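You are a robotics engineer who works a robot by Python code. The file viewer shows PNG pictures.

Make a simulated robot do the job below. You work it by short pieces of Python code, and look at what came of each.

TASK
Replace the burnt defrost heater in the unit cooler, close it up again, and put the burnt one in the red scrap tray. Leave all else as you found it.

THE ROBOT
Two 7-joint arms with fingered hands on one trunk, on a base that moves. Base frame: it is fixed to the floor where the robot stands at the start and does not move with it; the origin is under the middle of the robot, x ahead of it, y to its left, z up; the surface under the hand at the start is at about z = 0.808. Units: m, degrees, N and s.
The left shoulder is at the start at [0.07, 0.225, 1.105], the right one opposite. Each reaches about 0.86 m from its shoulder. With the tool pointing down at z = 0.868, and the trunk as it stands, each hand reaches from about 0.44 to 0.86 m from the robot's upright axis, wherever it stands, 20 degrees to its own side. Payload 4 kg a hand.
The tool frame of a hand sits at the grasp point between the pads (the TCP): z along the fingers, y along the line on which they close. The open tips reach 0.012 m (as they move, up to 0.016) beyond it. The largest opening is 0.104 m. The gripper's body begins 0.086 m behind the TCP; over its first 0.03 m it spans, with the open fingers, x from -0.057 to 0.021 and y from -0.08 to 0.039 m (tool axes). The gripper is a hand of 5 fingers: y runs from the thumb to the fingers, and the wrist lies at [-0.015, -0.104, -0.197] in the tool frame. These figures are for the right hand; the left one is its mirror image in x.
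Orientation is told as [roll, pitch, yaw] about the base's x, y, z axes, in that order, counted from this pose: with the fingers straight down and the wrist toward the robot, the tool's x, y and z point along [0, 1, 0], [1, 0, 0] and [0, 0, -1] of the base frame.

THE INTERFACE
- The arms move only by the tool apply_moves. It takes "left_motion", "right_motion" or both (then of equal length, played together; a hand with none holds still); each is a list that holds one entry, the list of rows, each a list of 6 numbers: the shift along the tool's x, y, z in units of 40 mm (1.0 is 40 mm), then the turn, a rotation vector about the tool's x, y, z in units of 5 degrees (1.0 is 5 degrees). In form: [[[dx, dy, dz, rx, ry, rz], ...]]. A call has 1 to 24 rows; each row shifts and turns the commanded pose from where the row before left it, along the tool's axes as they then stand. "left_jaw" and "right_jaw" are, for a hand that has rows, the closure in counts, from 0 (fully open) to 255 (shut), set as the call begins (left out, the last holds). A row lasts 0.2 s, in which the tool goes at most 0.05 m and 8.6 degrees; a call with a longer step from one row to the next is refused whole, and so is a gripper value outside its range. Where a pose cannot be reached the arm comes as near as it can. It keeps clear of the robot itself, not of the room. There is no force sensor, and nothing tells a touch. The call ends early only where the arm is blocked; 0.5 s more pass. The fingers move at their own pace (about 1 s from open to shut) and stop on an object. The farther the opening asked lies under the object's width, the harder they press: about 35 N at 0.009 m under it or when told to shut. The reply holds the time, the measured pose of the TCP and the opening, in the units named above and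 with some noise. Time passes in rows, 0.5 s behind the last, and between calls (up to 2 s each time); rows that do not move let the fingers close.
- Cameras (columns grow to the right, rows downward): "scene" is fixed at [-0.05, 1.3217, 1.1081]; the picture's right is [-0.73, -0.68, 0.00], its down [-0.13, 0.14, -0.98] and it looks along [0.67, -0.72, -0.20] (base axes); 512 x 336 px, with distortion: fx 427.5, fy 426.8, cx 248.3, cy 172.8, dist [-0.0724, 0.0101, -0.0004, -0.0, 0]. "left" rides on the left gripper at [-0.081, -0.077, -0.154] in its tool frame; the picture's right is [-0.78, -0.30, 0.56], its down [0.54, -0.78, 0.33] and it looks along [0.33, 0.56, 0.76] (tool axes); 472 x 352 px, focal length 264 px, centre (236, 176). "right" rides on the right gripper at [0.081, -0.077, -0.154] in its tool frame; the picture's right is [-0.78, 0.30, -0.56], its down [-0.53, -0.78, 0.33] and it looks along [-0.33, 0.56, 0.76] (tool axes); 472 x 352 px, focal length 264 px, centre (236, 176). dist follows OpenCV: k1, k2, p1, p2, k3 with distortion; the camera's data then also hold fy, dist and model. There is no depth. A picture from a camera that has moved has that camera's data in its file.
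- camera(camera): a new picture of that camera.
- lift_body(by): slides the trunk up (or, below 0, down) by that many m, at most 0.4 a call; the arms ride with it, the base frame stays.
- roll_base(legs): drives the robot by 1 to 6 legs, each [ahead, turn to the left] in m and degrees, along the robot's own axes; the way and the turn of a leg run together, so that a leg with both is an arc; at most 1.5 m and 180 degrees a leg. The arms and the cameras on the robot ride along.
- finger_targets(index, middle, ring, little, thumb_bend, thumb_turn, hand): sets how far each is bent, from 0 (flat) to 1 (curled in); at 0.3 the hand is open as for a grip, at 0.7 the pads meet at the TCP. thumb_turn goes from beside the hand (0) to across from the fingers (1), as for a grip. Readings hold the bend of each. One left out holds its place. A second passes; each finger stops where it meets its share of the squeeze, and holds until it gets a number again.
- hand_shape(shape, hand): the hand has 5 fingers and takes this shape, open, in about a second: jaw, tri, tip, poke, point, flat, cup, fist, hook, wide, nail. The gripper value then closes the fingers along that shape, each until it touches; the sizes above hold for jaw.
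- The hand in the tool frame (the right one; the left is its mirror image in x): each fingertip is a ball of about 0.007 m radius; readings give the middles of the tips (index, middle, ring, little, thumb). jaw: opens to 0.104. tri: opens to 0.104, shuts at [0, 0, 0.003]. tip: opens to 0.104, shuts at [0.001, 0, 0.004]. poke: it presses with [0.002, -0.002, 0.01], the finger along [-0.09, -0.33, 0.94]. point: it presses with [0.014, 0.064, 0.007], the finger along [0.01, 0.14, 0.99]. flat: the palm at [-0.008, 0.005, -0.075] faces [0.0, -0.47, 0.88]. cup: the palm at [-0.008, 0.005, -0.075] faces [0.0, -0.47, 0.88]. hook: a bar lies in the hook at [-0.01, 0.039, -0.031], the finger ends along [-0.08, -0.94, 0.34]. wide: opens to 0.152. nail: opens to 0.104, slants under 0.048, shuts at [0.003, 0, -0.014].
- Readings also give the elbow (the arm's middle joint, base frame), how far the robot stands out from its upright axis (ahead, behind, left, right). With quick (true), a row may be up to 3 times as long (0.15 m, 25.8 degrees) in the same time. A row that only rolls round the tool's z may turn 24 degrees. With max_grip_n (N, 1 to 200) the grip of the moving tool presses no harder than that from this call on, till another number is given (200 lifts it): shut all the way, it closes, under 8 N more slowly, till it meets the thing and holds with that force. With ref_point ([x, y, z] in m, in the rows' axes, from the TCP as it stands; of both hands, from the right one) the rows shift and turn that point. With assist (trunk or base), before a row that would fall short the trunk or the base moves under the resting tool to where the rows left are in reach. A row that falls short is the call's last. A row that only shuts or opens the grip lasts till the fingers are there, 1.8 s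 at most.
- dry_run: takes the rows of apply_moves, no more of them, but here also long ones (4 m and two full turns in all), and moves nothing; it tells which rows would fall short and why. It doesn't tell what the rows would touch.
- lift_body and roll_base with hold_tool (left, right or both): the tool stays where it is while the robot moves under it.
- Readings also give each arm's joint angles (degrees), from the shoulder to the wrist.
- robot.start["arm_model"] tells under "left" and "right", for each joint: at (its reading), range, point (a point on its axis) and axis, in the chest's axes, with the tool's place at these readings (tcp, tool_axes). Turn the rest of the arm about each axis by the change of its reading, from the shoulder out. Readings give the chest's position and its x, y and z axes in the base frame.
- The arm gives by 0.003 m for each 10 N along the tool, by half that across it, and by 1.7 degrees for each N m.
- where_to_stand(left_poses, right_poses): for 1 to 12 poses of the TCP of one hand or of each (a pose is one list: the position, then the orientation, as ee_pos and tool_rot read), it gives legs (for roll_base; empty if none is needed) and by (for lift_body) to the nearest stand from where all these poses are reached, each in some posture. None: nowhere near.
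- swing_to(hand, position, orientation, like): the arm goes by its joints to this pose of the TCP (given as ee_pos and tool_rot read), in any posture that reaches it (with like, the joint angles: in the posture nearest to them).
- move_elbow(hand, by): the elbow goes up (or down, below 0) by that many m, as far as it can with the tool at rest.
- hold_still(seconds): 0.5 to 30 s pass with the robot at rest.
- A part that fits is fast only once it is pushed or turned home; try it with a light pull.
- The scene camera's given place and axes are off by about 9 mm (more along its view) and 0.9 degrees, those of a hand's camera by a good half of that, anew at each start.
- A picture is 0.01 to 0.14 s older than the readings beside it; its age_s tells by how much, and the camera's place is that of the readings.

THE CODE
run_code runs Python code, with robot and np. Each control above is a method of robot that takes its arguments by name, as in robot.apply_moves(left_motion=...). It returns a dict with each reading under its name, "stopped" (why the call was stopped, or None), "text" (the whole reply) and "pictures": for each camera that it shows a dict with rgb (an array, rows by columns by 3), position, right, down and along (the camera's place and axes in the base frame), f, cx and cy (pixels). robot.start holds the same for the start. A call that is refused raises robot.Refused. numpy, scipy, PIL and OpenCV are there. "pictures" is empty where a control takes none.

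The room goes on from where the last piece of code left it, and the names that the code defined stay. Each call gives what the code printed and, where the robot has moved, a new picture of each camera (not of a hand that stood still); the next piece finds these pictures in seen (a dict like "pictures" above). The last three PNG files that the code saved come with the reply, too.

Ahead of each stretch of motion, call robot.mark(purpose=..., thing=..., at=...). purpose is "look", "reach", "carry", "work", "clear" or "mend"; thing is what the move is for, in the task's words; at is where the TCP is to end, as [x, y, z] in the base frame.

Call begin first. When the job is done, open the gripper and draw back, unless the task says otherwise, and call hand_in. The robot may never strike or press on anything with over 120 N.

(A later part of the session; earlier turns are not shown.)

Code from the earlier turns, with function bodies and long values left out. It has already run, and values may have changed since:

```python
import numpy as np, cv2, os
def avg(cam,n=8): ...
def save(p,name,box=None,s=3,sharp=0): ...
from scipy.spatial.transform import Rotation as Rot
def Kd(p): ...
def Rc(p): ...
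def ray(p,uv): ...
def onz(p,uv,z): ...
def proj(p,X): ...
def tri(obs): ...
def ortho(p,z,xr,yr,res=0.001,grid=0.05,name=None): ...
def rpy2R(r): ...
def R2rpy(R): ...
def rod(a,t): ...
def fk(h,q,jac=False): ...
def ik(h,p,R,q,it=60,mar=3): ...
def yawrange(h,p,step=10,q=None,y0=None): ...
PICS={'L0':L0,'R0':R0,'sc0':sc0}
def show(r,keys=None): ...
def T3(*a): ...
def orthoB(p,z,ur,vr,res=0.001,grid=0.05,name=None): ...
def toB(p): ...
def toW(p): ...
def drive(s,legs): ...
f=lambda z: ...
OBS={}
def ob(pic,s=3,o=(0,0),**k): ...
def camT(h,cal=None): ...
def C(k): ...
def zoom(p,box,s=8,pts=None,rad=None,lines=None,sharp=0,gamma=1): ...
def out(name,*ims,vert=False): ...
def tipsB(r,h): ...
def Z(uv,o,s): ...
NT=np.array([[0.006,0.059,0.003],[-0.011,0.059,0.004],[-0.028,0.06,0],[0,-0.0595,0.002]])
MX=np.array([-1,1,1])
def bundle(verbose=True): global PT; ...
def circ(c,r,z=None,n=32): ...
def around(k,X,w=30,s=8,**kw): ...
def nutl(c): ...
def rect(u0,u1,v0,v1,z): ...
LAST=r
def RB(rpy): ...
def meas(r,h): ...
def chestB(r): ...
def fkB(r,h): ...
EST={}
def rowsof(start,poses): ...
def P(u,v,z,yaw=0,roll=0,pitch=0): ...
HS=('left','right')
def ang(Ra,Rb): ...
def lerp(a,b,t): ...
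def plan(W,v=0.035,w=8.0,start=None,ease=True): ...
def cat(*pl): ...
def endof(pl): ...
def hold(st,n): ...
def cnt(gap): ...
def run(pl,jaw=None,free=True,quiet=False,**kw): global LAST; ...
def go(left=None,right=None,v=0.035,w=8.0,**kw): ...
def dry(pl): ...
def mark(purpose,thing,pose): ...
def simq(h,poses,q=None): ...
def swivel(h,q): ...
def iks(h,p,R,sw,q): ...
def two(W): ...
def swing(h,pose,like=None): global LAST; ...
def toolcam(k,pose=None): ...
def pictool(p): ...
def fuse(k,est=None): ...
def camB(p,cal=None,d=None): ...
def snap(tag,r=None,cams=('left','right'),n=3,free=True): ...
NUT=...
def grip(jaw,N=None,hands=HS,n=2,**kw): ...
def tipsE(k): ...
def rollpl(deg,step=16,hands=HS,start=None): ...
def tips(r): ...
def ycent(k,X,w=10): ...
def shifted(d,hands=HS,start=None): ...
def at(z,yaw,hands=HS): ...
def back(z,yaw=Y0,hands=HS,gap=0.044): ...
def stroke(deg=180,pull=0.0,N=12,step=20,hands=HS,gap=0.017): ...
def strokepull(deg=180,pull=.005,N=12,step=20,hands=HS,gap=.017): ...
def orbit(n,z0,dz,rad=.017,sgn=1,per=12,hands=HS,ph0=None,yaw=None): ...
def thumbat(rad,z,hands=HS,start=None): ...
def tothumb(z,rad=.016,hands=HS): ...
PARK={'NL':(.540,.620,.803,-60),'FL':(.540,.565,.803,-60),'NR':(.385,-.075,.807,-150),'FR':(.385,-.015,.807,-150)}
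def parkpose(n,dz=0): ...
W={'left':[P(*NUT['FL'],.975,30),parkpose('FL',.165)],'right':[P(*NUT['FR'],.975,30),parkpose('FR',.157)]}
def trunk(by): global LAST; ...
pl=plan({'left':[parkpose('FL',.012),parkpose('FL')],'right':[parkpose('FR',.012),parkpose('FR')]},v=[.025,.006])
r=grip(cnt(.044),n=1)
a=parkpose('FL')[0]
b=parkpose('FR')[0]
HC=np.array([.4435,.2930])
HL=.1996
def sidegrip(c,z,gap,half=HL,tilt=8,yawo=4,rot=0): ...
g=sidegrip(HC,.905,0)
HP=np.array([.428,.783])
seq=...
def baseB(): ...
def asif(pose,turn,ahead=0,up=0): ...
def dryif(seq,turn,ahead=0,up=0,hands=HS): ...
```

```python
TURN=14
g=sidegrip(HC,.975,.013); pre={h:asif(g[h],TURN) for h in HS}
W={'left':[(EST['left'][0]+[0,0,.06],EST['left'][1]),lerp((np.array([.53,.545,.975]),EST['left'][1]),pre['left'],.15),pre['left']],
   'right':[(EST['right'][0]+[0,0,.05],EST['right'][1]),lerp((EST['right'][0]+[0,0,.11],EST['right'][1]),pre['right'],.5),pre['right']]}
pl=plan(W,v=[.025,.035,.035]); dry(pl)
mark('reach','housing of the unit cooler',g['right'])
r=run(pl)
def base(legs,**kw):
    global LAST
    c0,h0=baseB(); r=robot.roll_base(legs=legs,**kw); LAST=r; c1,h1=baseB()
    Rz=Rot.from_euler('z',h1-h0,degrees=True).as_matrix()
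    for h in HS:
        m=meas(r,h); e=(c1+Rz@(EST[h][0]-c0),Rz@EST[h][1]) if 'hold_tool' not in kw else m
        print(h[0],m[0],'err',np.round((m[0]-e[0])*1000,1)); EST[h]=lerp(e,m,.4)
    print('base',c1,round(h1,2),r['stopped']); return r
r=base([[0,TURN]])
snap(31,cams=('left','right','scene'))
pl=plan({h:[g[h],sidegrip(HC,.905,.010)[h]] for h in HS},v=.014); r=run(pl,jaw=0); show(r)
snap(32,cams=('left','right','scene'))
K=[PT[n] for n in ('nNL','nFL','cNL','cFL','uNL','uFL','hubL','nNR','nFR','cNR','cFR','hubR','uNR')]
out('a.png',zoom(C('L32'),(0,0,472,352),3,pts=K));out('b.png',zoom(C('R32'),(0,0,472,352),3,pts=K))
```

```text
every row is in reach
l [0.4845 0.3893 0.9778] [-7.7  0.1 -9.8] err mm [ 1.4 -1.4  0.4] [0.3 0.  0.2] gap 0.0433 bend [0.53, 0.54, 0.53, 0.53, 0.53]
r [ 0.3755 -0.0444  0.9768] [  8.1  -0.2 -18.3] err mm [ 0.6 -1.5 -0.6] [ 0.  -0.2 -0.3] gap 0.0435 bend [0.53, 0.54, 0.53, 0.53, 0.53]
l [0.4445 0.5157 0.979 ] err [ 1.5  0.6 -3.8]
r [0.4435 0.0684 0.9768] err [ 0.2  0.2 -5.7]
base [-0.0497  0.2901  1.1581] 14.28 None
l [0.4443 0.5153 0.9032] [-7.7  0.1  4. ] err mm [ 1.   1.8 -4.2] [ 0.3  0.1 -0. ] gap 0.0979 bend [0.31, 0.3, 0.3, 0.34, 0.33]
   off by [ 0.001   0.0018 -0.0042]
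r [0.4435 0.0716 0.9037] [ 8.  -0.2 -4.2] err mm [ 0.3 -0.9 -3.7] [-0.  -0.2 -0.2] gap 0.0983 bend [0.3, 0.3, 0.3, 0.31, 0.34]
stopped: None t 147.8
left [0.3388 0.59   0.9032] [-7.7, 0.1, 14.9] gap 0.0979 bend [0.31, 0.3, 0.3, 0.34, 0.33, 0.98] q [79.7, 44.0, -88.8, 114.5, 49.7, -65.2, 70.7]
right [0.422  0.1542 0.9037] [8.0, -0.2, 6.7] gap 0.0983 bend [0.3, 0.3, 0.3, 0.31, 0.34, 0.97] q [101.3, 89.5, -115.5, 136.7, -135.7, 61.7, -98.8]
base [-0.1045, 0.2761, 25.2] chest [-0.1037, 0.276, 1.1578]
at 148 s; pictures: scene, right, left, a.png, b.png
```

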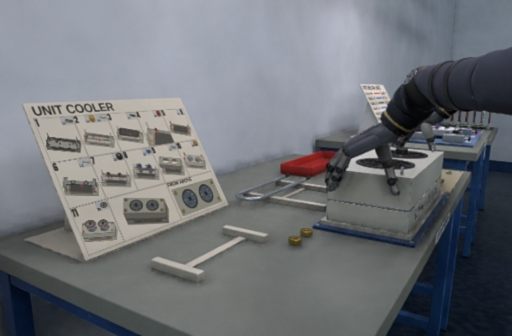

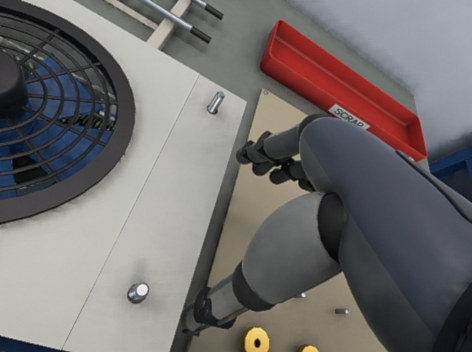

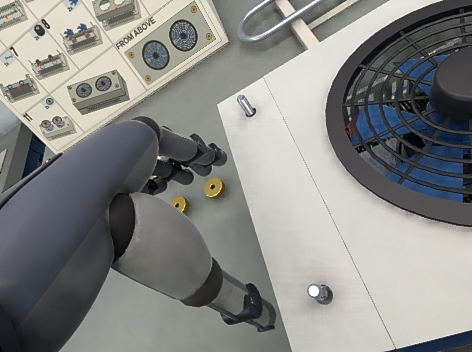

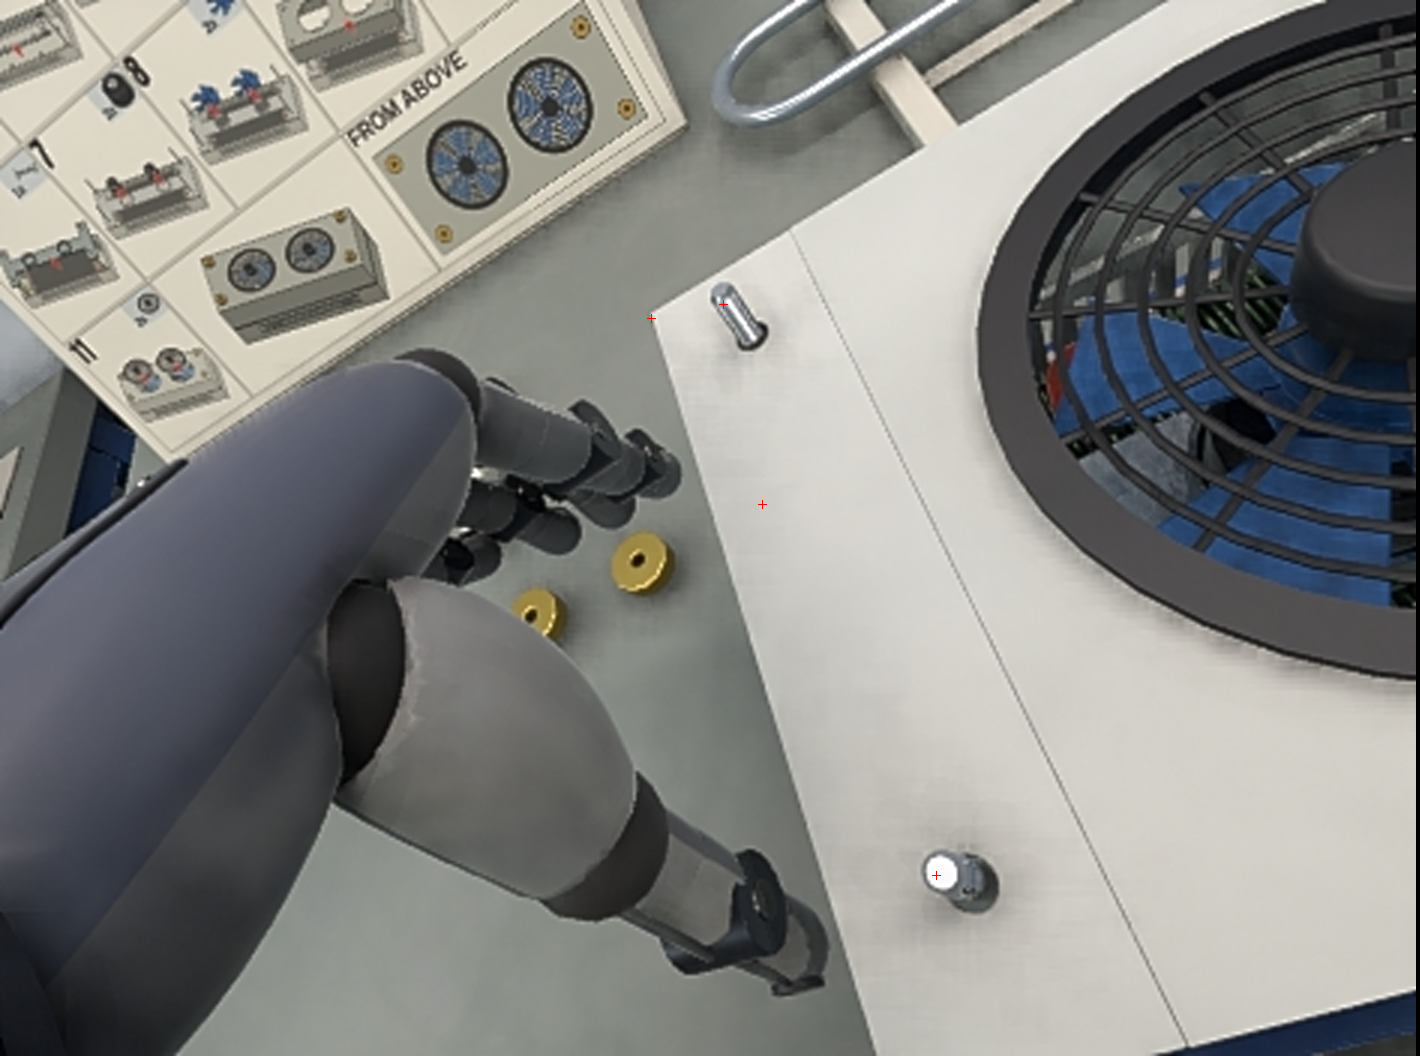

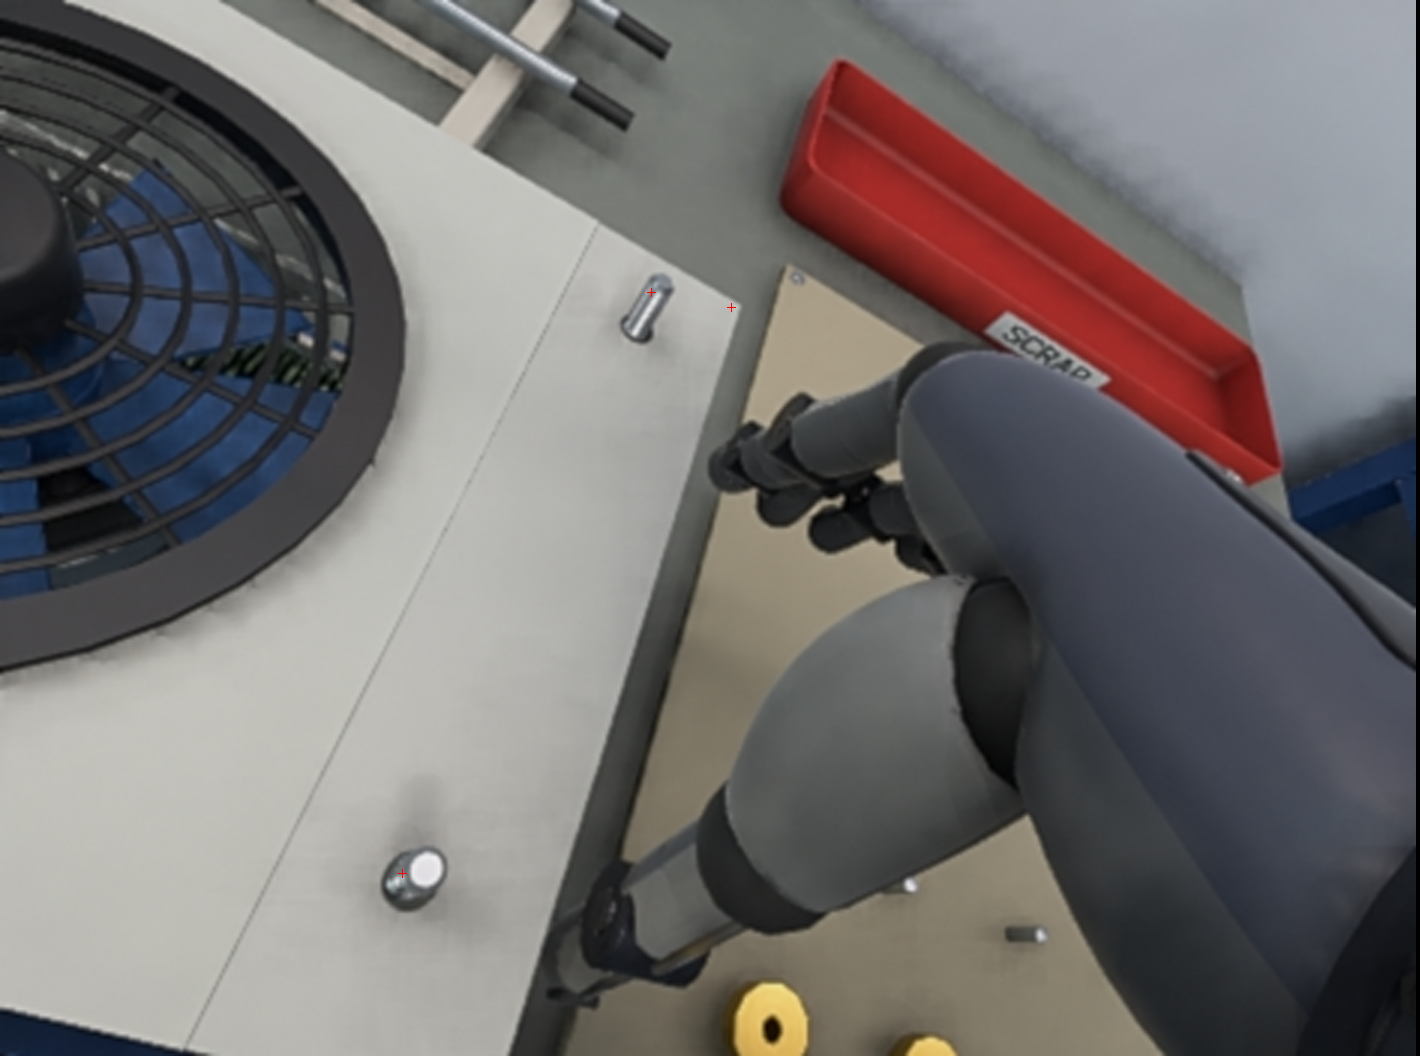

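```python
def rebase(w=0.8):
    for h in HS:
        m=meas(LAST,h); f=fkB(LAST,h); m=lerp(m,f,0.0); EST[h]=lerp(EST[h],m,w)
def base(legs,**kw):
    global LAST
    c0,h0=baseB(); r=robot.roll_base(legs=legs,**kw); LAST=r; c1,h1=baseB(); c1=np.r_[c1[:2],c0[2]]
    Rz=Rot.from_euler('z',h1-h0,degrees=True).as_matrix()
    for h in HS:
        m=meas(r,h); e=(c1+Rz@(EST[h][0]-c0),Rz@EST[h][1]) if 'hold_tool' not in kw else m
        print(h[0],m[0],'err',np.round((m[0]-e[0])*1000,1)); EST[h]=lerp(e,m,.5)
    print('base',c1,round(h1,2),r['stopped']); return r
for k in ('L32','R32'): fuse(k); EST[PICS[k]['cam']]=PICS[k]['est']; print(k,PICS[k]['est'][0],pictool(PICS[k])[0],fkB(LAST,PICS[k]['cam'])[0])
ob('L32',cFL=(651,314),sFL=(722,292),sNL=(940,872),hFL=(751,334),hNL=(973,884),pBR=(689,127),pf1=(467,165),pf2=(549,105),pkFL=(637,560),pkNL=(531,615))
ob('R32',cFR=(741,304),sFR=(661,281),sNR=(427,868),hFR=(638,326),hNR=(406,883),bsFL=(797,277),bcFL=(787,263),h1=(665,50),h2=(629,121),pkFR=(772,1027))
out('a.png',zoom(C('L31'),(0,0,472,352),3));out('b.png',zoom(C('R31'),(0,0,472,352),3))
```

```text
L32 [0.4439 0.5145 0.9038] [0.4437 0.5138 0.9045] [0.4439 0.5144 0.9036]
R32 [0.4436 0.0711 0.9041] [0.4442 0.0706 0.9038] [0.4431 0.0712 0.9046]
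at 148 s; pictures: a.png, b.png
```

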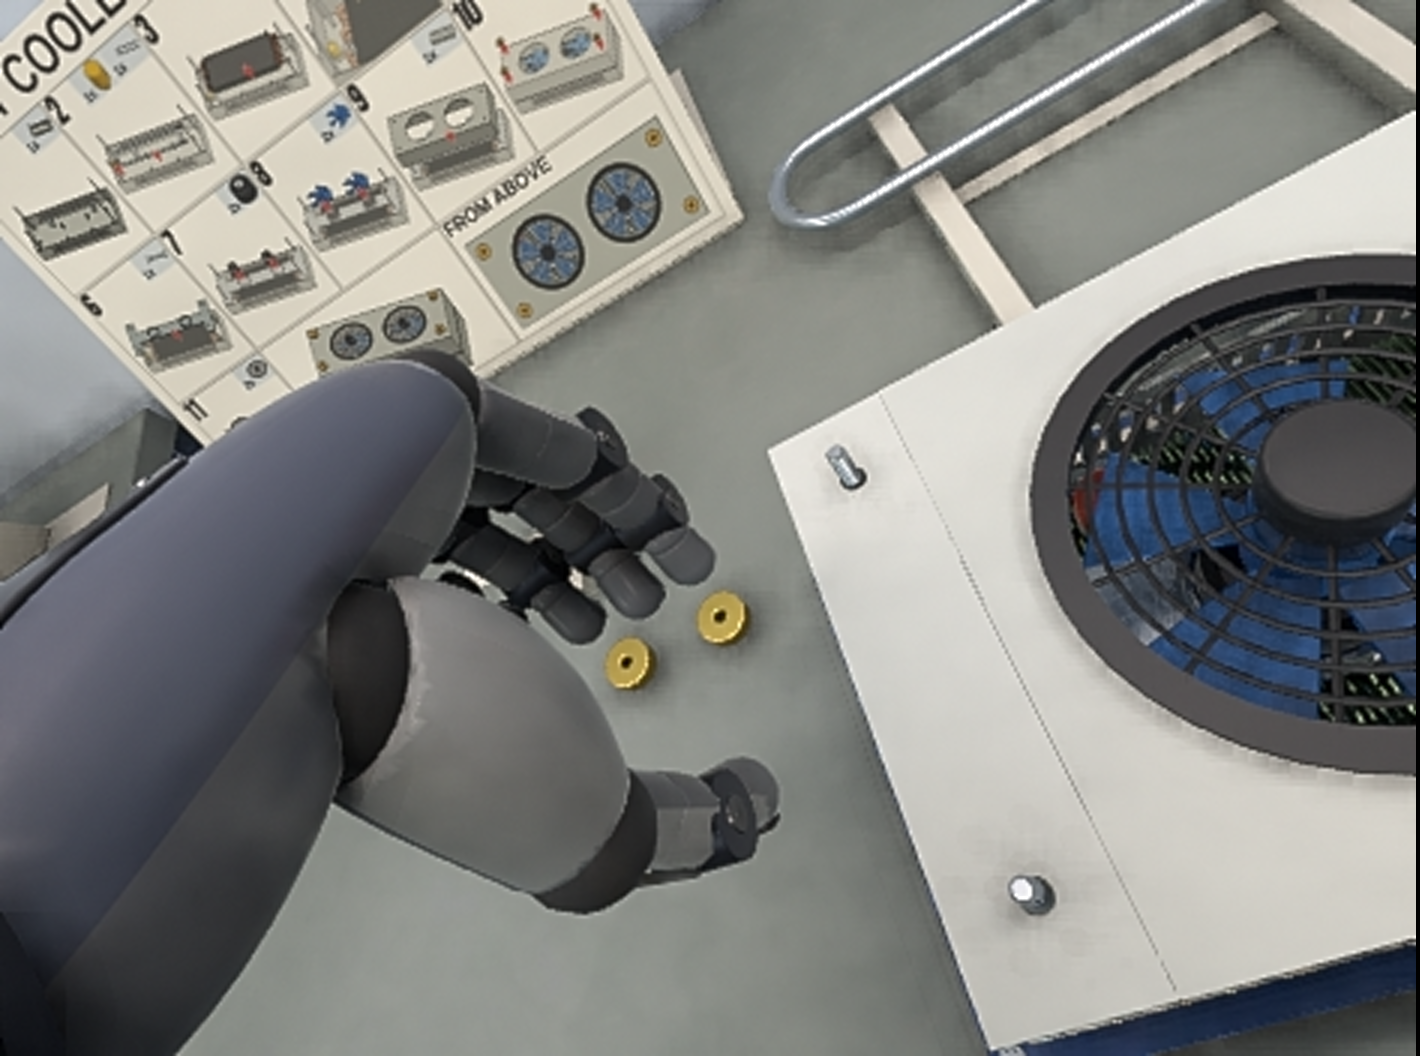

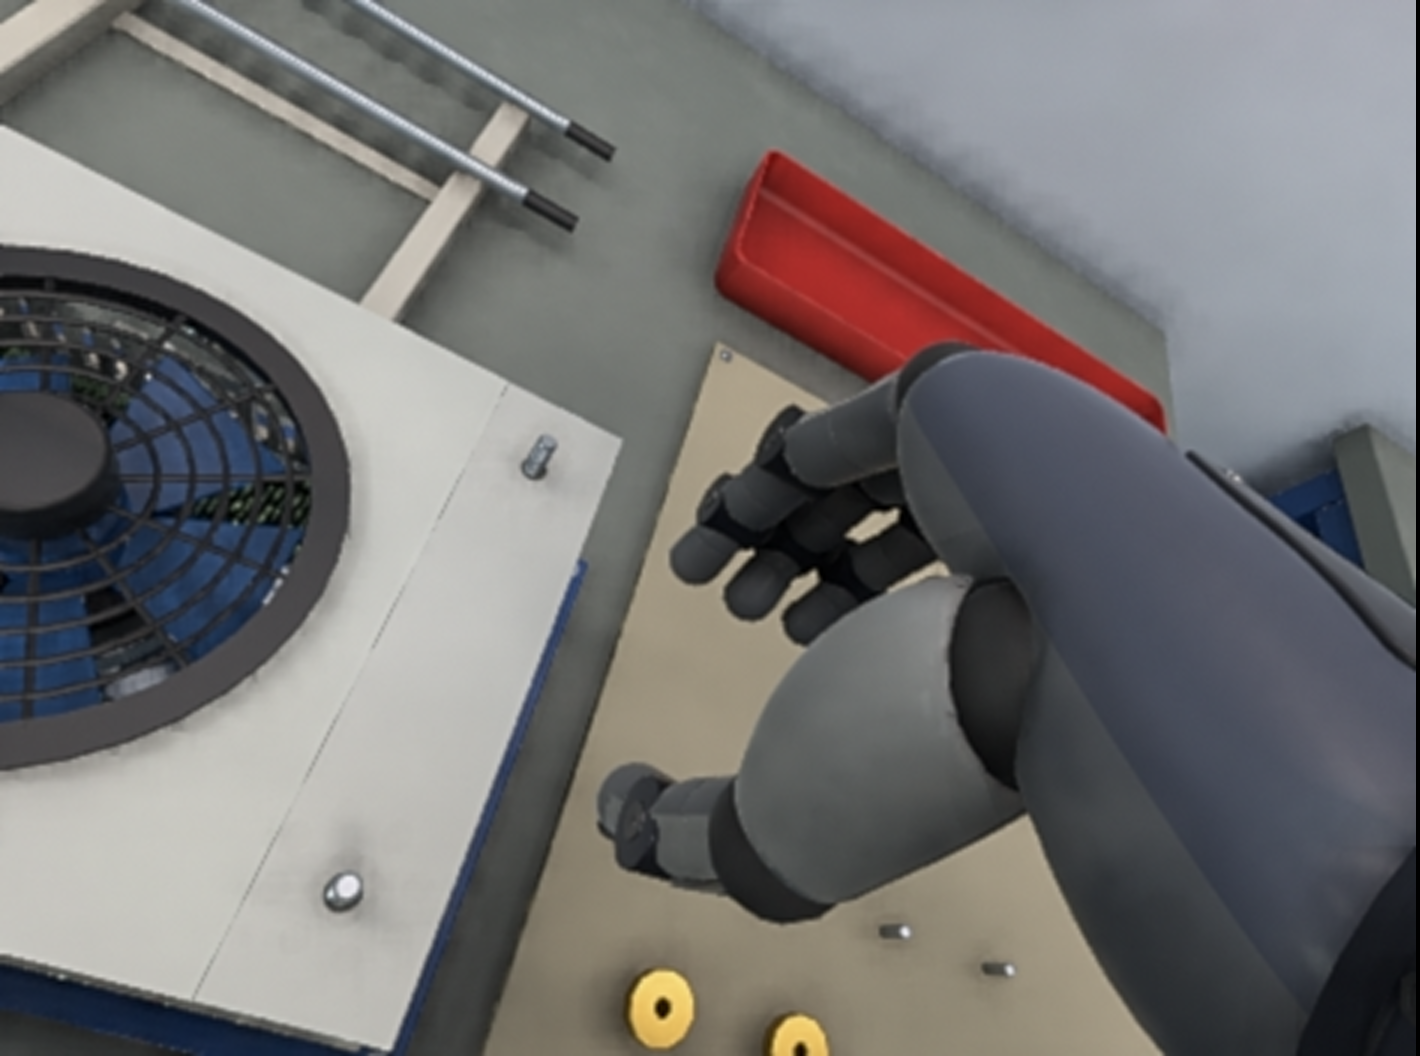

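```python
for k in ('L31','R31'): fuse(k)
ob('L31',cFL=(768,450),sFL=(836,452),sNL=(1023,889),hFL=(852,478),hNL=(1038,897),pBR=(745,217),pf1=(548,251),pf2=(624,203),pkFL=(720,616),pkNL=(626,662),cNL=(988,1049),hubL=(1348,456))
ob('R31',cFR=(623,439),sFR=(547,441),sNR=(348,885),hFR=(534,468),hNR=(338,895),bsFL=(725,355),bcFL=(718,343),h1=(612,153),h2=(574,224),pkFR=(662,1007),pkNR=(800,1049),p2=(905,931),p3=(1009,969))
ob('R32',p3=(1040,934))
OBS[('L23','sNL')]=OBS.pop(('L23','nNL'))
OBS[('L23','hNL')]=Z((717,57),(100,100),4)
bundle(['sNL','sNR','sFL','sFR','hNL','hNR','hFL','hFR','cNL','cNR','cFL','cFR','pkFL','pkNL','pkFR','pkNR','bcFL','h1','h2','hubL'])
```

```text
left [3.6 2.1 5. ] [ 0.15 -0.17 -0.14] sd [0.4 0.5 0.6] [0.09 0.08 0.07]
right [4.6 3.4 9.2] [-0.01 -0.05  0.03] sd [0.5 0.5 0.6] [0.1  0.09 0.07]
scene [-6.3 11.  -5.4] [0.52 0.49 0.74] sd [2.  2.2 2.5] [0.12 0.1  0.11]
cost 544.8211201633881 231
  big R31 p2 [-37.8975 -11.9878]
  big R31 p3 [-33.501 -11.28 ]
bcFL [0.7165 0.043  0.8064] [1.  0.6 1.3]
cFL [0.5276 0.4927 0.9271] [0.4 0.4 0.8]
cFR [0.5284 0.0933 0.9284] [0.4 0.4 0.7]
cNL [0.3581 0.4922 0.9284] [0.4 0.4 0.9]
cNR [0.3595 0.0926 0.928 ] [0.5 0.5 0.9]
h1 [0.7984 0.1442 0.8199] [1.1 0.6 1.3]
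h2 [0.7294 0.144  0.8194] [0.9 0.6 1.2]
hFL [0.5026 0.4707 0.9287] [1.7 0.5 2.1]
hFR [0.5023 0.1146 0.9312] [1.7 0.4 2.1]
hNL [0.3824 0.4698 0.9275] [0.4 0.4 1. ]
hNR [0.3842 0.1149 0.934 ] [0.6 0.7 6.6]
hubL [0.4425 0.3718 0.9441] [0.4 0.4 0.8]
pkFL [0.5389 0.5655 0.813 ] [3.2 2.3 5.3]
pkFR [ 0.3859 -0.0085  0.8283] [0.6 2.9 5.4]
pkNL [0.5385 0.6198 0.8118] [3.2 3.2 5.3]
pkNR [ 0.3862 -0.0727  0.8211] [0.7 1.  1.6]
sFL [0.5043 0.4709 0.9423] [1.5 0.5 1.8]
sFR [0.5037 0.1152 0.9446] [1.6 0.4 1.8]
sNL [0.3837 0.4708 0.9436] [0.4 0.4 0.9]
sNR [0.3857 0.1144 0.9451] [0.7 0.6 5.5]
hand dev [[0.0, -0.1, 0.1], [0.1, -0.1, 0.1], [-0.4, -0.6, 0.2], [0.4, -0.7, 0.3]] KN [[-0.1, 0.0], [-0.6, 0.5], [-0.2, 0.2], [-0.5, 0.1]]
at 148 s; pictures: none, as the robot has not moved
```

```python
OBS[('R31','p4')]=OBS.pop(('R31','p3')); OBS[('R31','p3')]=OBS.pop(('R31','p2')); OBS[('R32','p4')]=OBS.pop(('R32','p3'))
bundle(['sNL','sNR','sFL','sFR','cNL','cNR','cFL','cFR'])
for k in ('L32','R32'): EST[PICS[k]['cam']]=PICS[k]['est']
HC=np.array([.4435,.2928]); HL=.1997
def side(seq,v=.02,**kw): return run(plan({h:[s[h] for s in seq] for h in HS},v=v),**kw)
mark('carry','housing of the unit cooler',sidegrip(HP,.8405,-.007)['right'])
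r=side([sidegrip(HC,.903,.002),sidegrip(HC,.903,-.007)],v=[.008,.004],free=False); tips(r)
snap(33,cams=('left','right','scene'),free=False)
r=side([sidegrip(HC,.915,-.007)],v=.004,free=False); tips(r)
snap(34,cams=('left','right','scene'),free=False)
out('a.png',zoom(C('L33'),(200,70,400,352),3),zoom(C('L34'),(200,70,400,352),3))
out('b.png',zoom(C('R33'),(80,70,280,352),3),zoom(C('R34'),(80,70,280,352),3))
out('c.png',zoom(C('sc33'),(305,120,465,255),4),zoom(C('sc34'),(305,120,465,255),4))
```

```text
left [3.6 2.2 4.7] [ 0.13 -0.16 -0.15] sd [0.4 0.5 0.6] [0.09 0.08 0.07]
right [4.2 3.1 8.3] [ 0.04 -0.17  0.11] sd [0.5 0.5 0.6] [0.1  0.09 0.07]
scene [-5.6 10.6 -5.2] [0.53 0.52 0.71] sd [2.  2.2 2.5] [0.12 0.1  0.11]
cost 317.0446242450536 231
  big R31 p4 [-0.8234 -0.8421]
  big R32 p4 [35.5785 12.8713]
cFL [0.5276 0.4927 0.9272] [0.4 0.4 0.8]
cFR [0.5288 0.0931 0.9282] [0.4 0.4 0.7]
cNL [0.3581 0.4923 0.9284] [0.4 0.4 0.9]
cNR [0.3598 0.0927 0.9278] [0.5 0.5 0.9]
sFL [0.5043 0.471  0.9425] [1.5 0.5 1.7]
sFR [0.5033 0.1153 0.9451] [1.6 0.4 1.8]
sNL [0.3836 0.4708 0.9437] [0.4 0.4 0.9]
sNR [0.3845 0.1144 0.9454] [0.6 0.6 5.5]
hand dev [[0.1, -0.0, 0.0], [0.1, -0.0, 0.1], [-0.5, -0.5, 0.1], [0.4, -0.9, 0.3]] KN [[-0.1, -0.1], [-0.6, 0.5], [-0.2, 0.2], [-0.5, 0.1]]
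l [0.4447 0.4989 0.9064] [-8.  -0.3  4.2] err mm [1.4 2.7 1. ] [ 0.  -0.3  0.2] gap 0.0951 bend [0.31, 0.3, 0.3, 0.34, 0.35]
r [0.4429 0.0854 0.9042] [ 7.7  0.2 -4.2] err mm [-0.3 -4.  -1.2] [-0.3  0.2 -0.2] gap 0.0934 bend [0.31, 0.3, 0.3, 0.31, 0.37]
   l tips mm [[-3.8, 57.0, 2.7], [11.3, 59.8, 4.4], [3.7, -59.1, 0.8]]
   r tips mm [[4.2, 57.7, 2.9], [-11.2, 59.0, 3.9], [-4.4, -59.1, 1.3]]
l [0.4438 0.5005 0.9149] [-7.7  0.2  4.4] err mm [ 0.6  4.2 -2.5] [0.3 0.2 0.4] gap 0.0985 bend [0.3, 0.3, 0.3, 0.33, 0.34]
r [0.4448 0.0869 0.9167] [ 7.5  0.2 -4.1] err mm [ 1.5 -2.5 -0.7] [-0.5  0.2 -0.1] gap 0.0931 bend [0.35, 0.3, 0.3, 0.31, 0.37]
   l tips mm [[-6.2, 59.3, 3.0], [11.3, 59.8, 4.4], [3.8, -55.6, 1.3]]
   r tips mm [[6.3, 51.2, 4.8], [-11.2, 59.0, 3.9], [-1.8, -58.2, 0.5]]
at 152 s; pictures: scene, right, left, a.png, b.png, c.png
```

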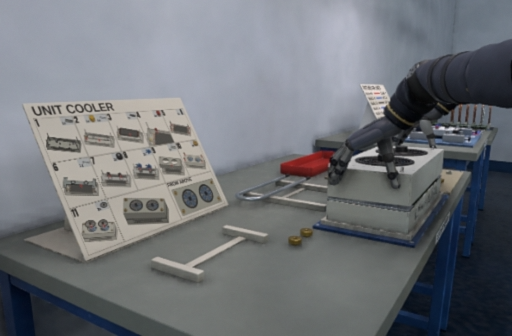

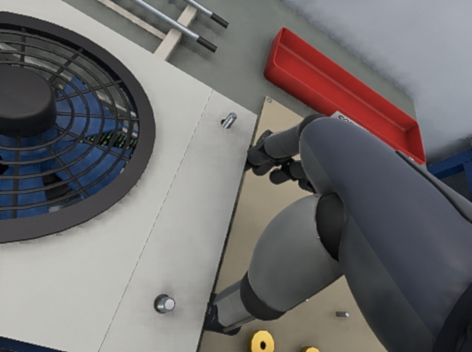

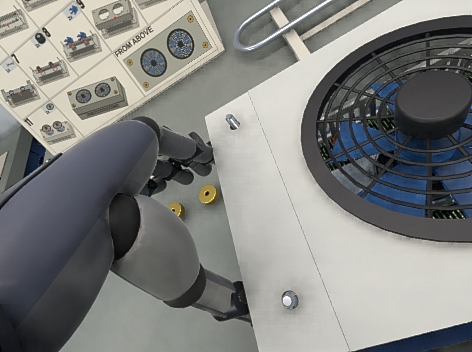

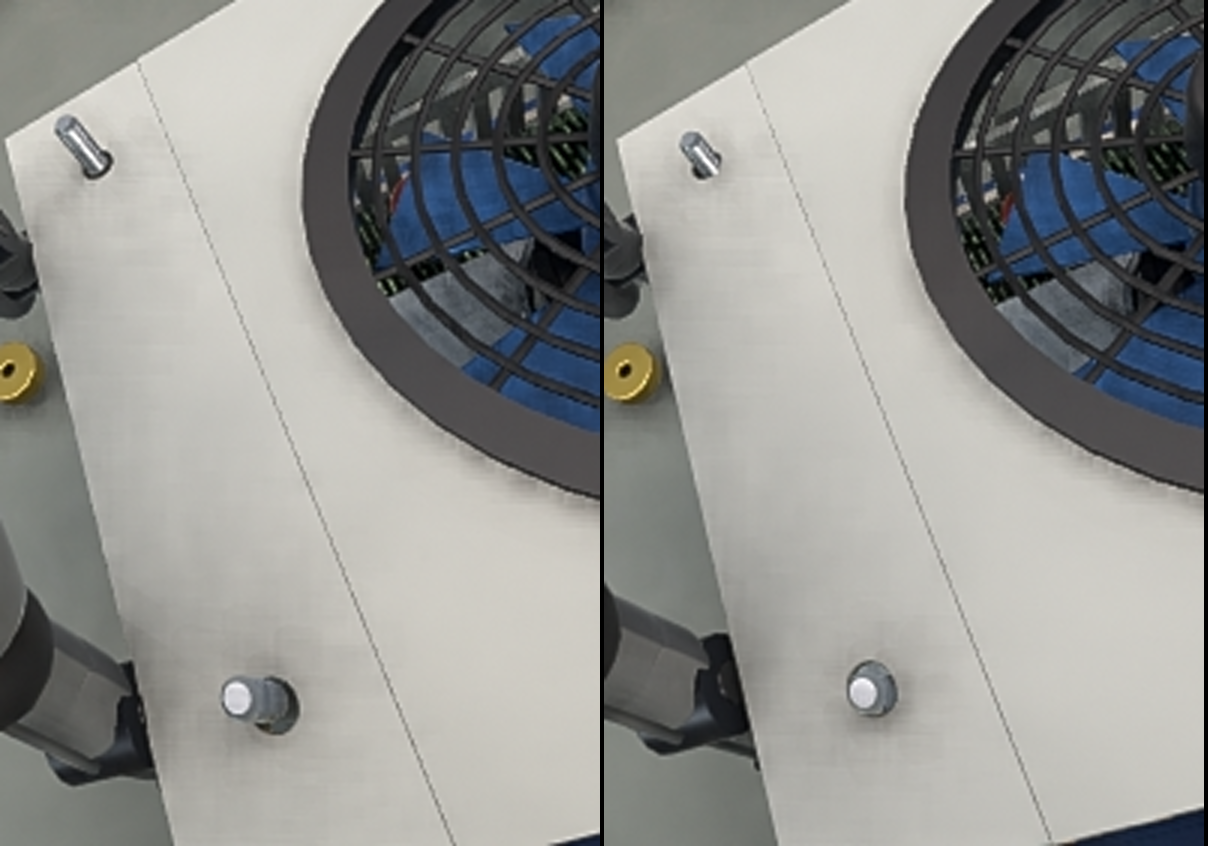

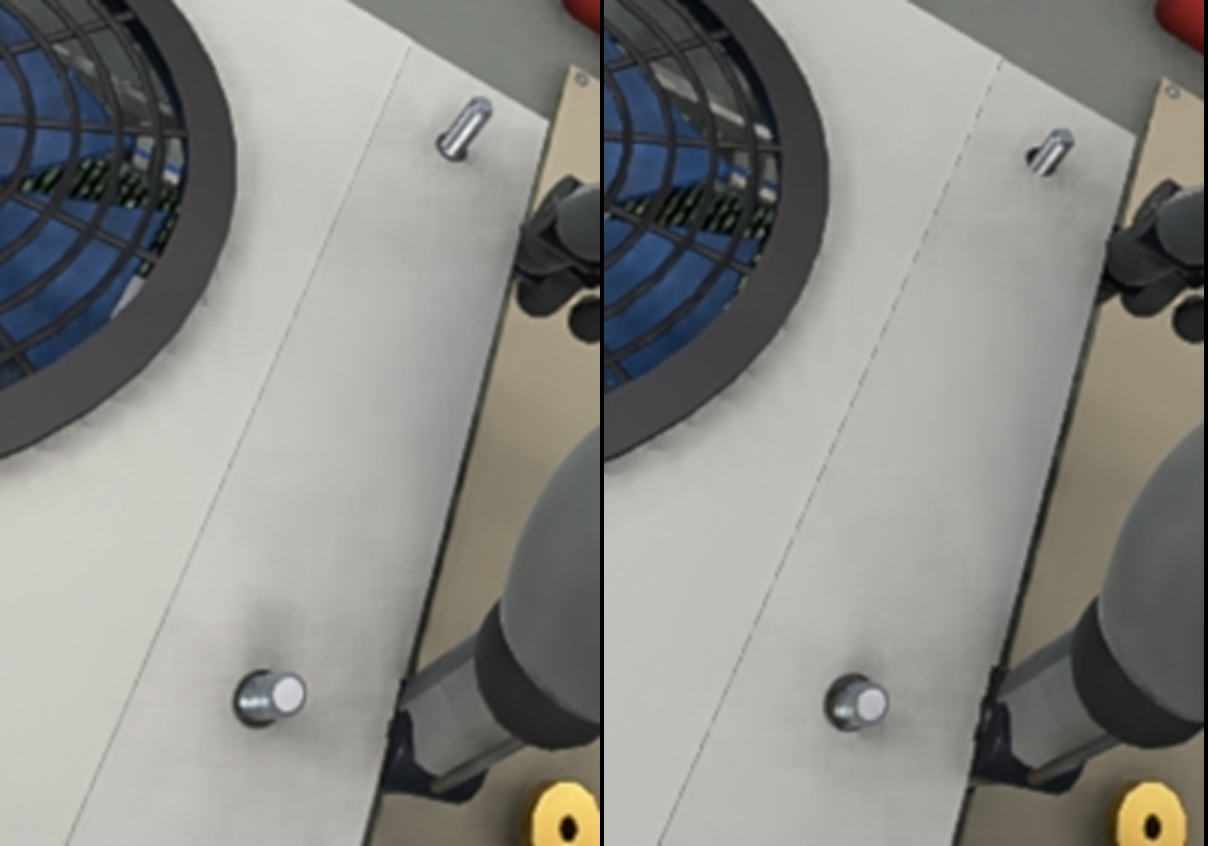

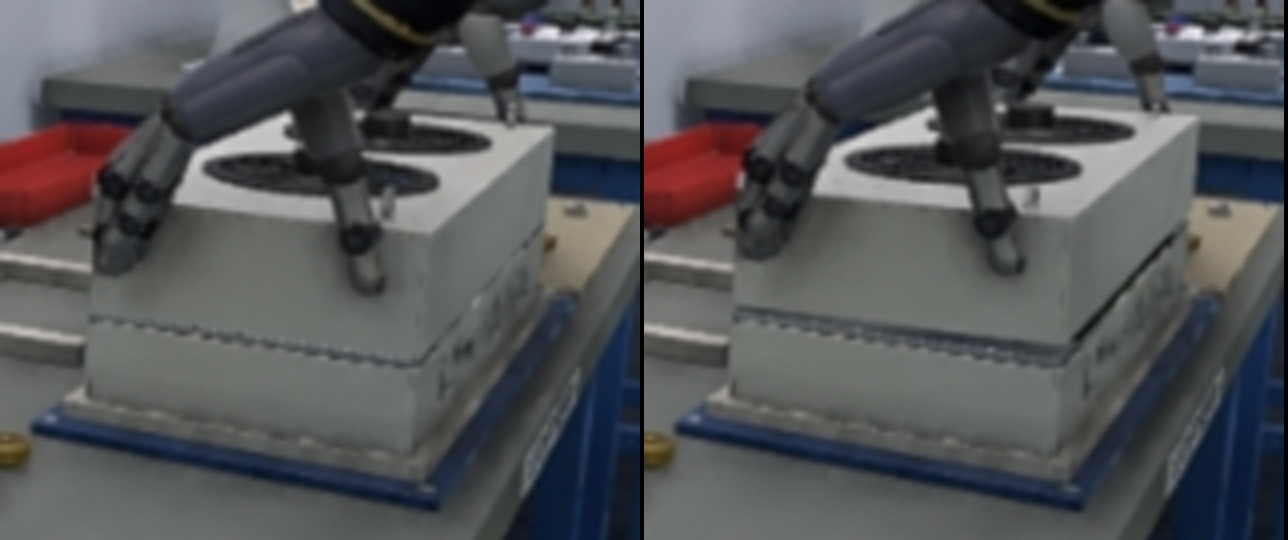

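```python
OBS[('R32','p3')]=OBS.pop(('R32','p4'))
def corner_track(k0,k1,uv,w=14):
    a=cv2.cvtColor(PICS[k0]['rgb'],cv2.COLOR_RGB2GRAY);b=cv2.cvtColor(PICS[k1]['rgb'],cv2.COLOR_RGB2GRAY)
    p,_,_=cv2.calcOpticalFlowPyrLK(a,b,np.array([uv],np.float32),None,winSize=(2*w+1,2*w+1),maxLevel=2); return p[0]-uv
r=side([sidegrip(HC,.915,-.0100),sidegrip(HC,.929,-.0100)],v=[.003,.005],free=False); tips(r)
snap(35,cams=('left','right','scene'),free=False)
out('a.png',zoom(C('L34'),(200,70,400,352),3),zoom(C('L35'),(200,70,400,352),3))
out('b.png',zoom(C('R34'),(80,70,280,352),3),zoom(C('R35'),(80,70,280,352),3))
out('c.png',zoom(C('sc34'),(305,120,465,255),4),zoom(C('sc35'),(305,120,465,255),4))
```

```text
l [0.4454 0.4999 0.9284] [-7.6  0.   4.8] err mm [ 2.1  6.7 -3. ] [0.4 0.  0.8] gap 0.0957 bend [0.35, 0.3, 0.3, 0.32, 0.33]
r [0.4438 0.0874 0.927 ] [ 7.5  0.6 -4.7] err mm [ 0.6 -5.  -4.4] [-0.5  0.6 -0.7] gap 0.0885 bend [0.37, 0.3, 0.3, 0.31, 0.38]
   l tips mm [[-4.8, 52.2, 4.1], [11.3, 59.8, 4.4], [4.9, -56.5, 0.6]]
   r tips mm [[5.3, 50.0, 4.9], [-11.2, 59.0, 3.9], [-3.9, -55.2, 1.3]]
at 156 s; pictures: scene, right, left, a.png, b.png, c.png
```

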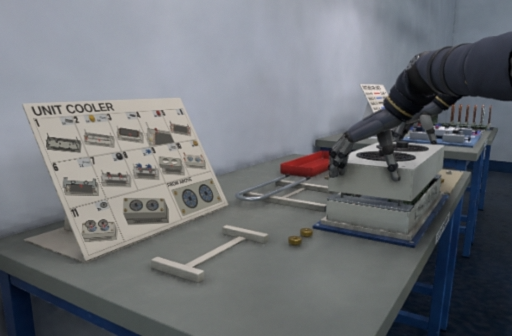

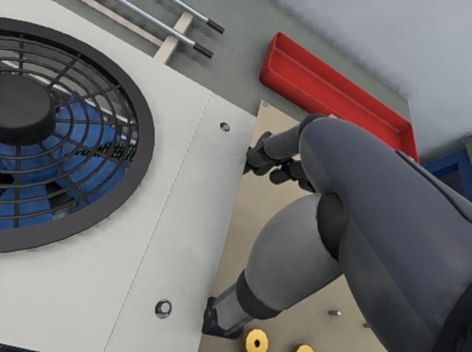

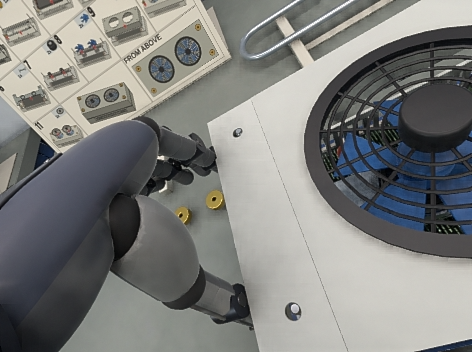

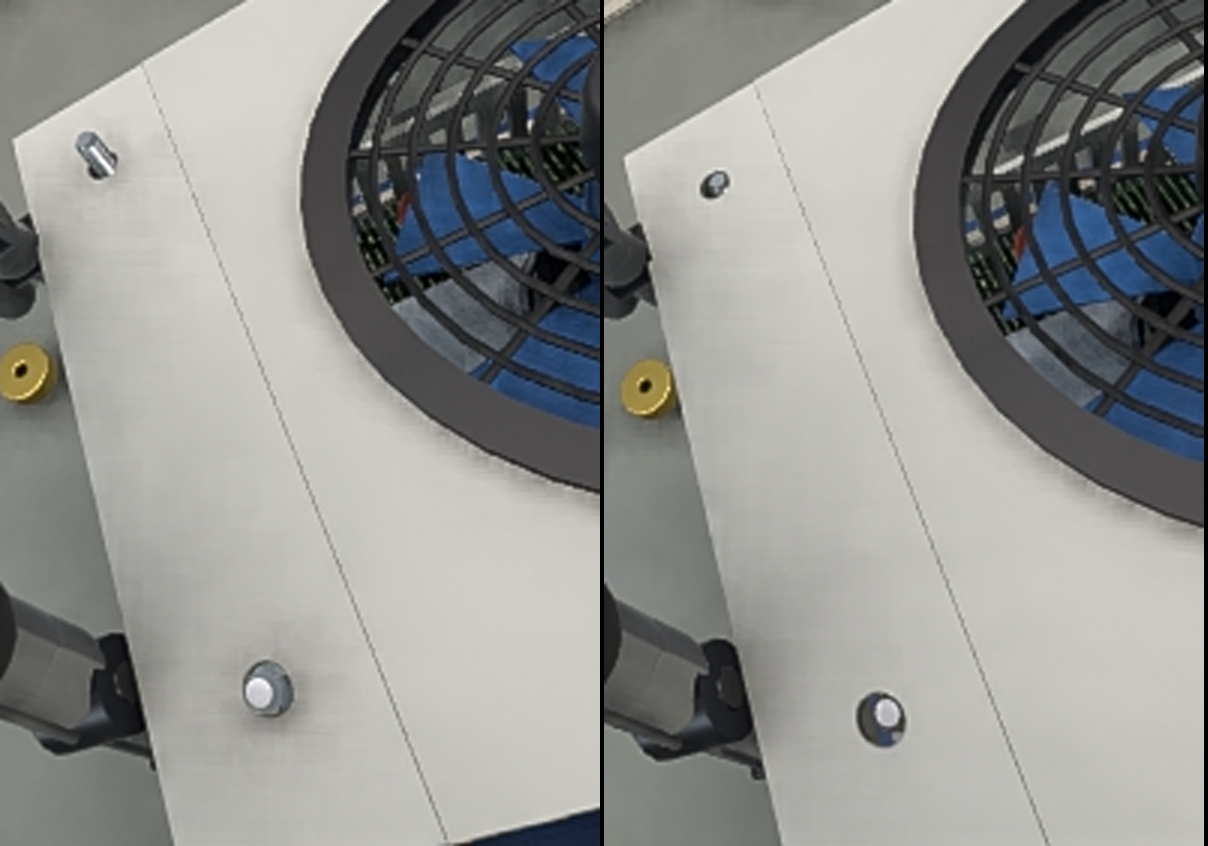

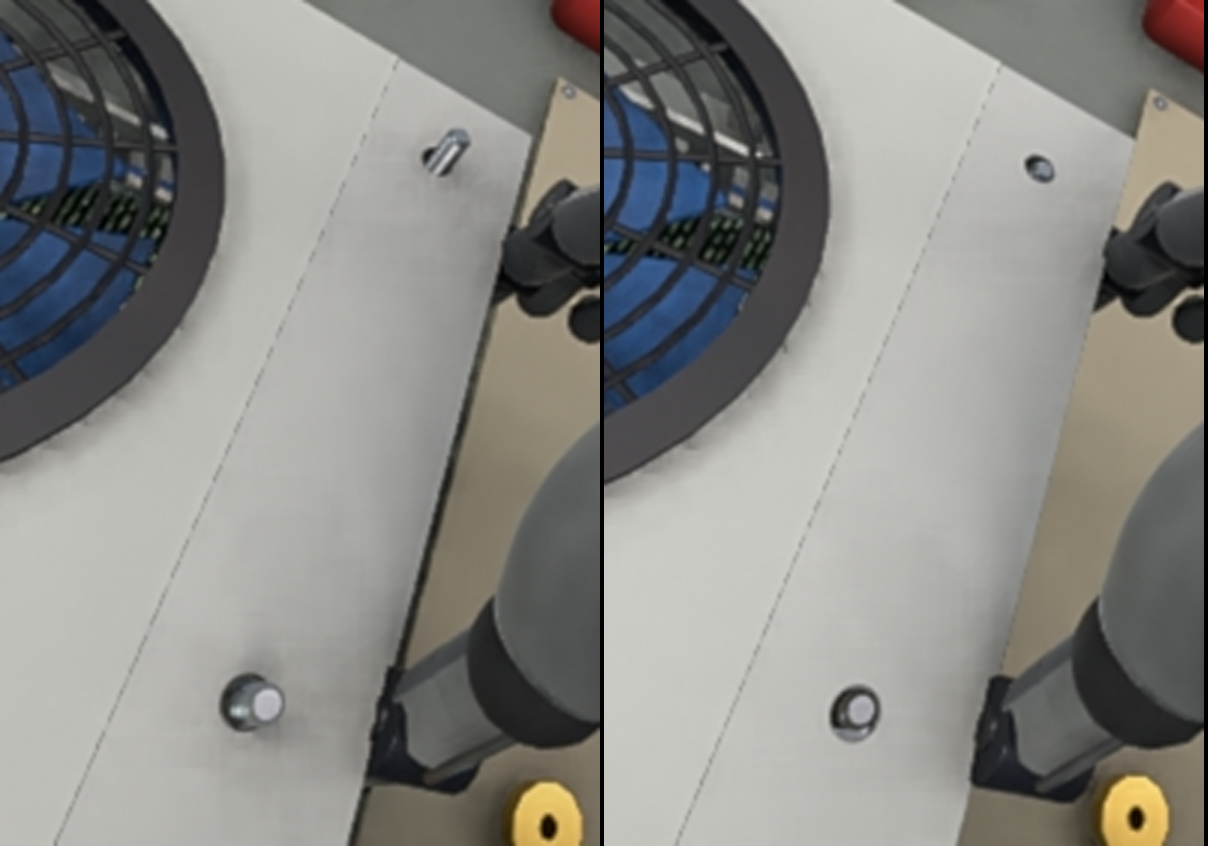

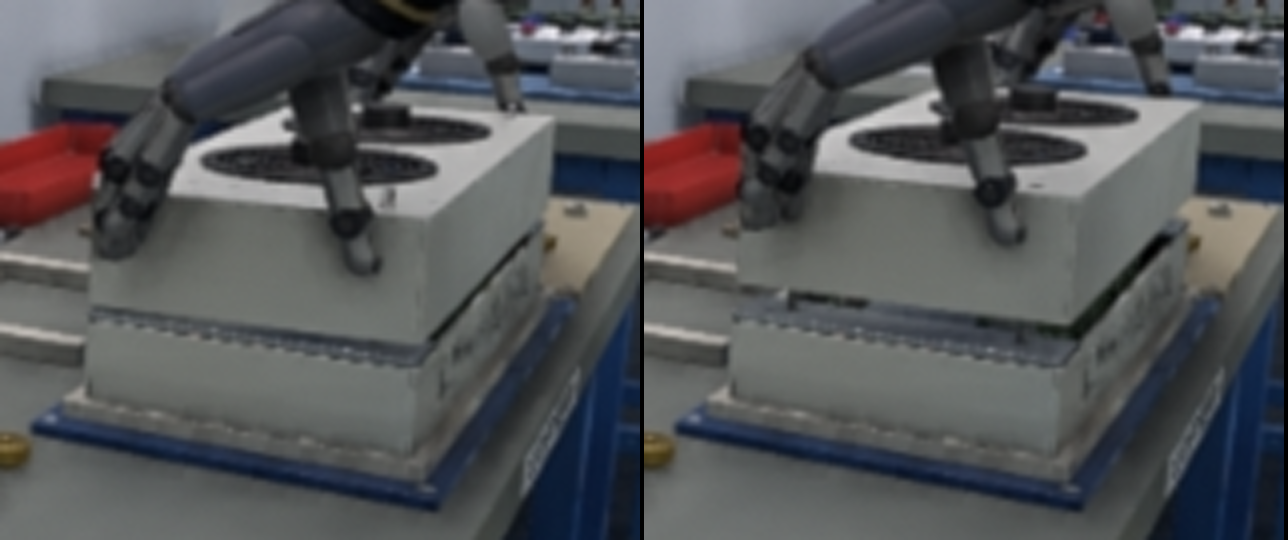

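```python
print(LAST['t'])
r=robot.hold_still(seconds=1.5); LAST=r; show(r); tips(r)
snap(36,cams=('left','right','scene'),free=False)
for k0,k1,pts in (('L35','L36',[(237,132),(293,310),(208,123)]),('R35','R36',[(225,126),(163,308)]),('sc35','sc36',[(412,169),(444,145)])):
    print(k1,[np.round(corner_track(k0,k1,np.array(p,float),5),2) for p in pts])
out('c.png',zoom(C('sc35'),(305,120,465,255),4),zoom(C('sc36'),(305,120,465,255),4))
```

```text
155.3
stopped: None t 159.3
left [0.3429 0.5756 0.9304] [-7.6, 0.0, 15.9] gap 0.0951 bend [0.36, 0.3, 0.3, 0.32, 0.34, 1.0] q [83.2, 41.8, -88.0, 115.4, 52.2, -69.1, 73.0]
right [0.4193 0.1692 0.927 ] [7.4, 0.3, 6.0] gap 0.0905 bend [0.37, 0.3, 0.3, 0.31, 0.38, 1.0] q [103.4, 86.2, -111.6, 138.0, -130.5, 67.9, -97.7]
base [-0.1045, 0.2761, 25.2] chest [-0.1045, 0.2756, 1.1549]
   l tips mm [[-6.2, 49.4, 5.1], [11.3, 59.8, 4.4], [3.7, -55.6, 0.4]]
   r tips mm [[5.4, 50.1, 4.7], [-11.2, 59.0, 3.9], [-3.9, -55.2, 1.3]]
L36 [array([1.47, 0.65]), array([1.37, 0.67]), array([1.24, 0.34])]
R36 [array([-0.74, -0.37]), array([-0.54, -0.51])]
sc36 [array([0.03, 0.66]), array([0.24, 0.3 ])]
at 160 s; pictures: scene, c.png
```

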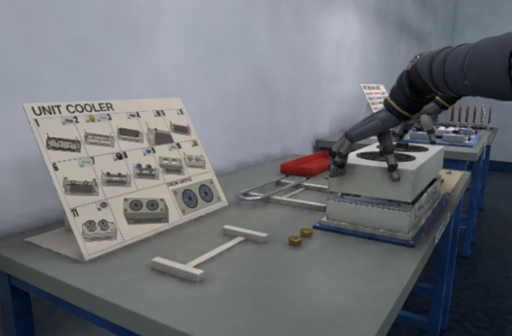

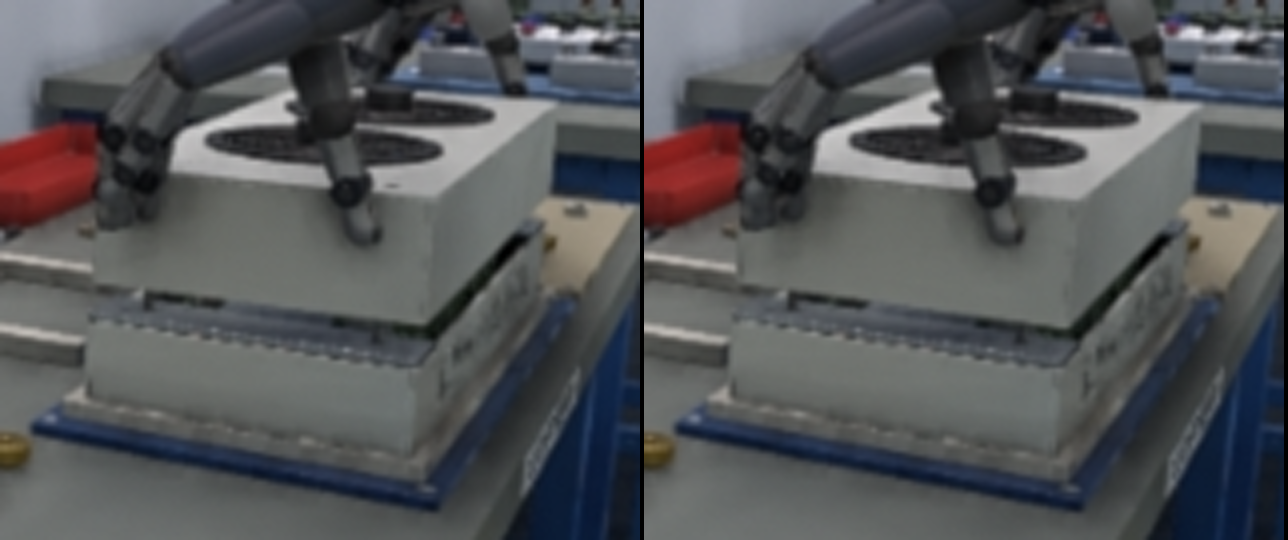

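```python
HC2=HC+[.002,0]
r=side([sidegrip(HC2,.945,-.0105),sidegrip(HC2,1.02,-.0105)],v=[.01,.02],free=False); tips(r)
snap(37,cams=('left','right','scene'),free=False,n=2)
for k0,k1,pts in (('L36','L37',[(238,133),(294,311),(209,123)]),('R36','R37',[(224,126),(162,308)])):
    print(k1,[np.round(corner_track(k0,k1,np.array(p,float),7),2) for p in pts])
out('c.png',zoom(C('sc37'),(295,85,475,255),6))
seq=[sidegrip(HP,1.02,-.0105),sidegrip(HP,.85,-.0105)]
dry(plan({h:[s[h] for s in seq] for h in HS}))
```

```text
l [0.4482 0.5016 1.0201] [-7.6  0.1  5.3] err mm [ 3.   8.8 -2.3] [0.4 0.1 1.3] gap 0.0951 bend [0.36, 0.3, 0.3, 0.32, 0.34]
r [0.4461 0.0882 1.0207] [ 7.4  0.5 -4.8] err mm [ 0.9 -4.6 -1.7] [-0.6  0.5 -0.8] gap 0.0893 bend [0.36, 0.3, 0.3, 0.31, 0.38]
   l tips mm [[-4.5, 50.2, 4.5], [11.3, 59.8, 4.4], [5.8, -56.2, 1.4]]
   r tips mm [[6.3, 50.7, 4.8], [-11.2, 59.0, 3.9], [-3.9, -55.2, 1.3]]
L37 [array([-0.1 ,  0.78]), array([-0.21,  1.4 ]), array([-0.07,  1.04])]
R37 [array([0.24, 0.71]), array([0.73, 1.38])]
every row is in reach
at 164 s; pictures: scene, right, left, c.png
```

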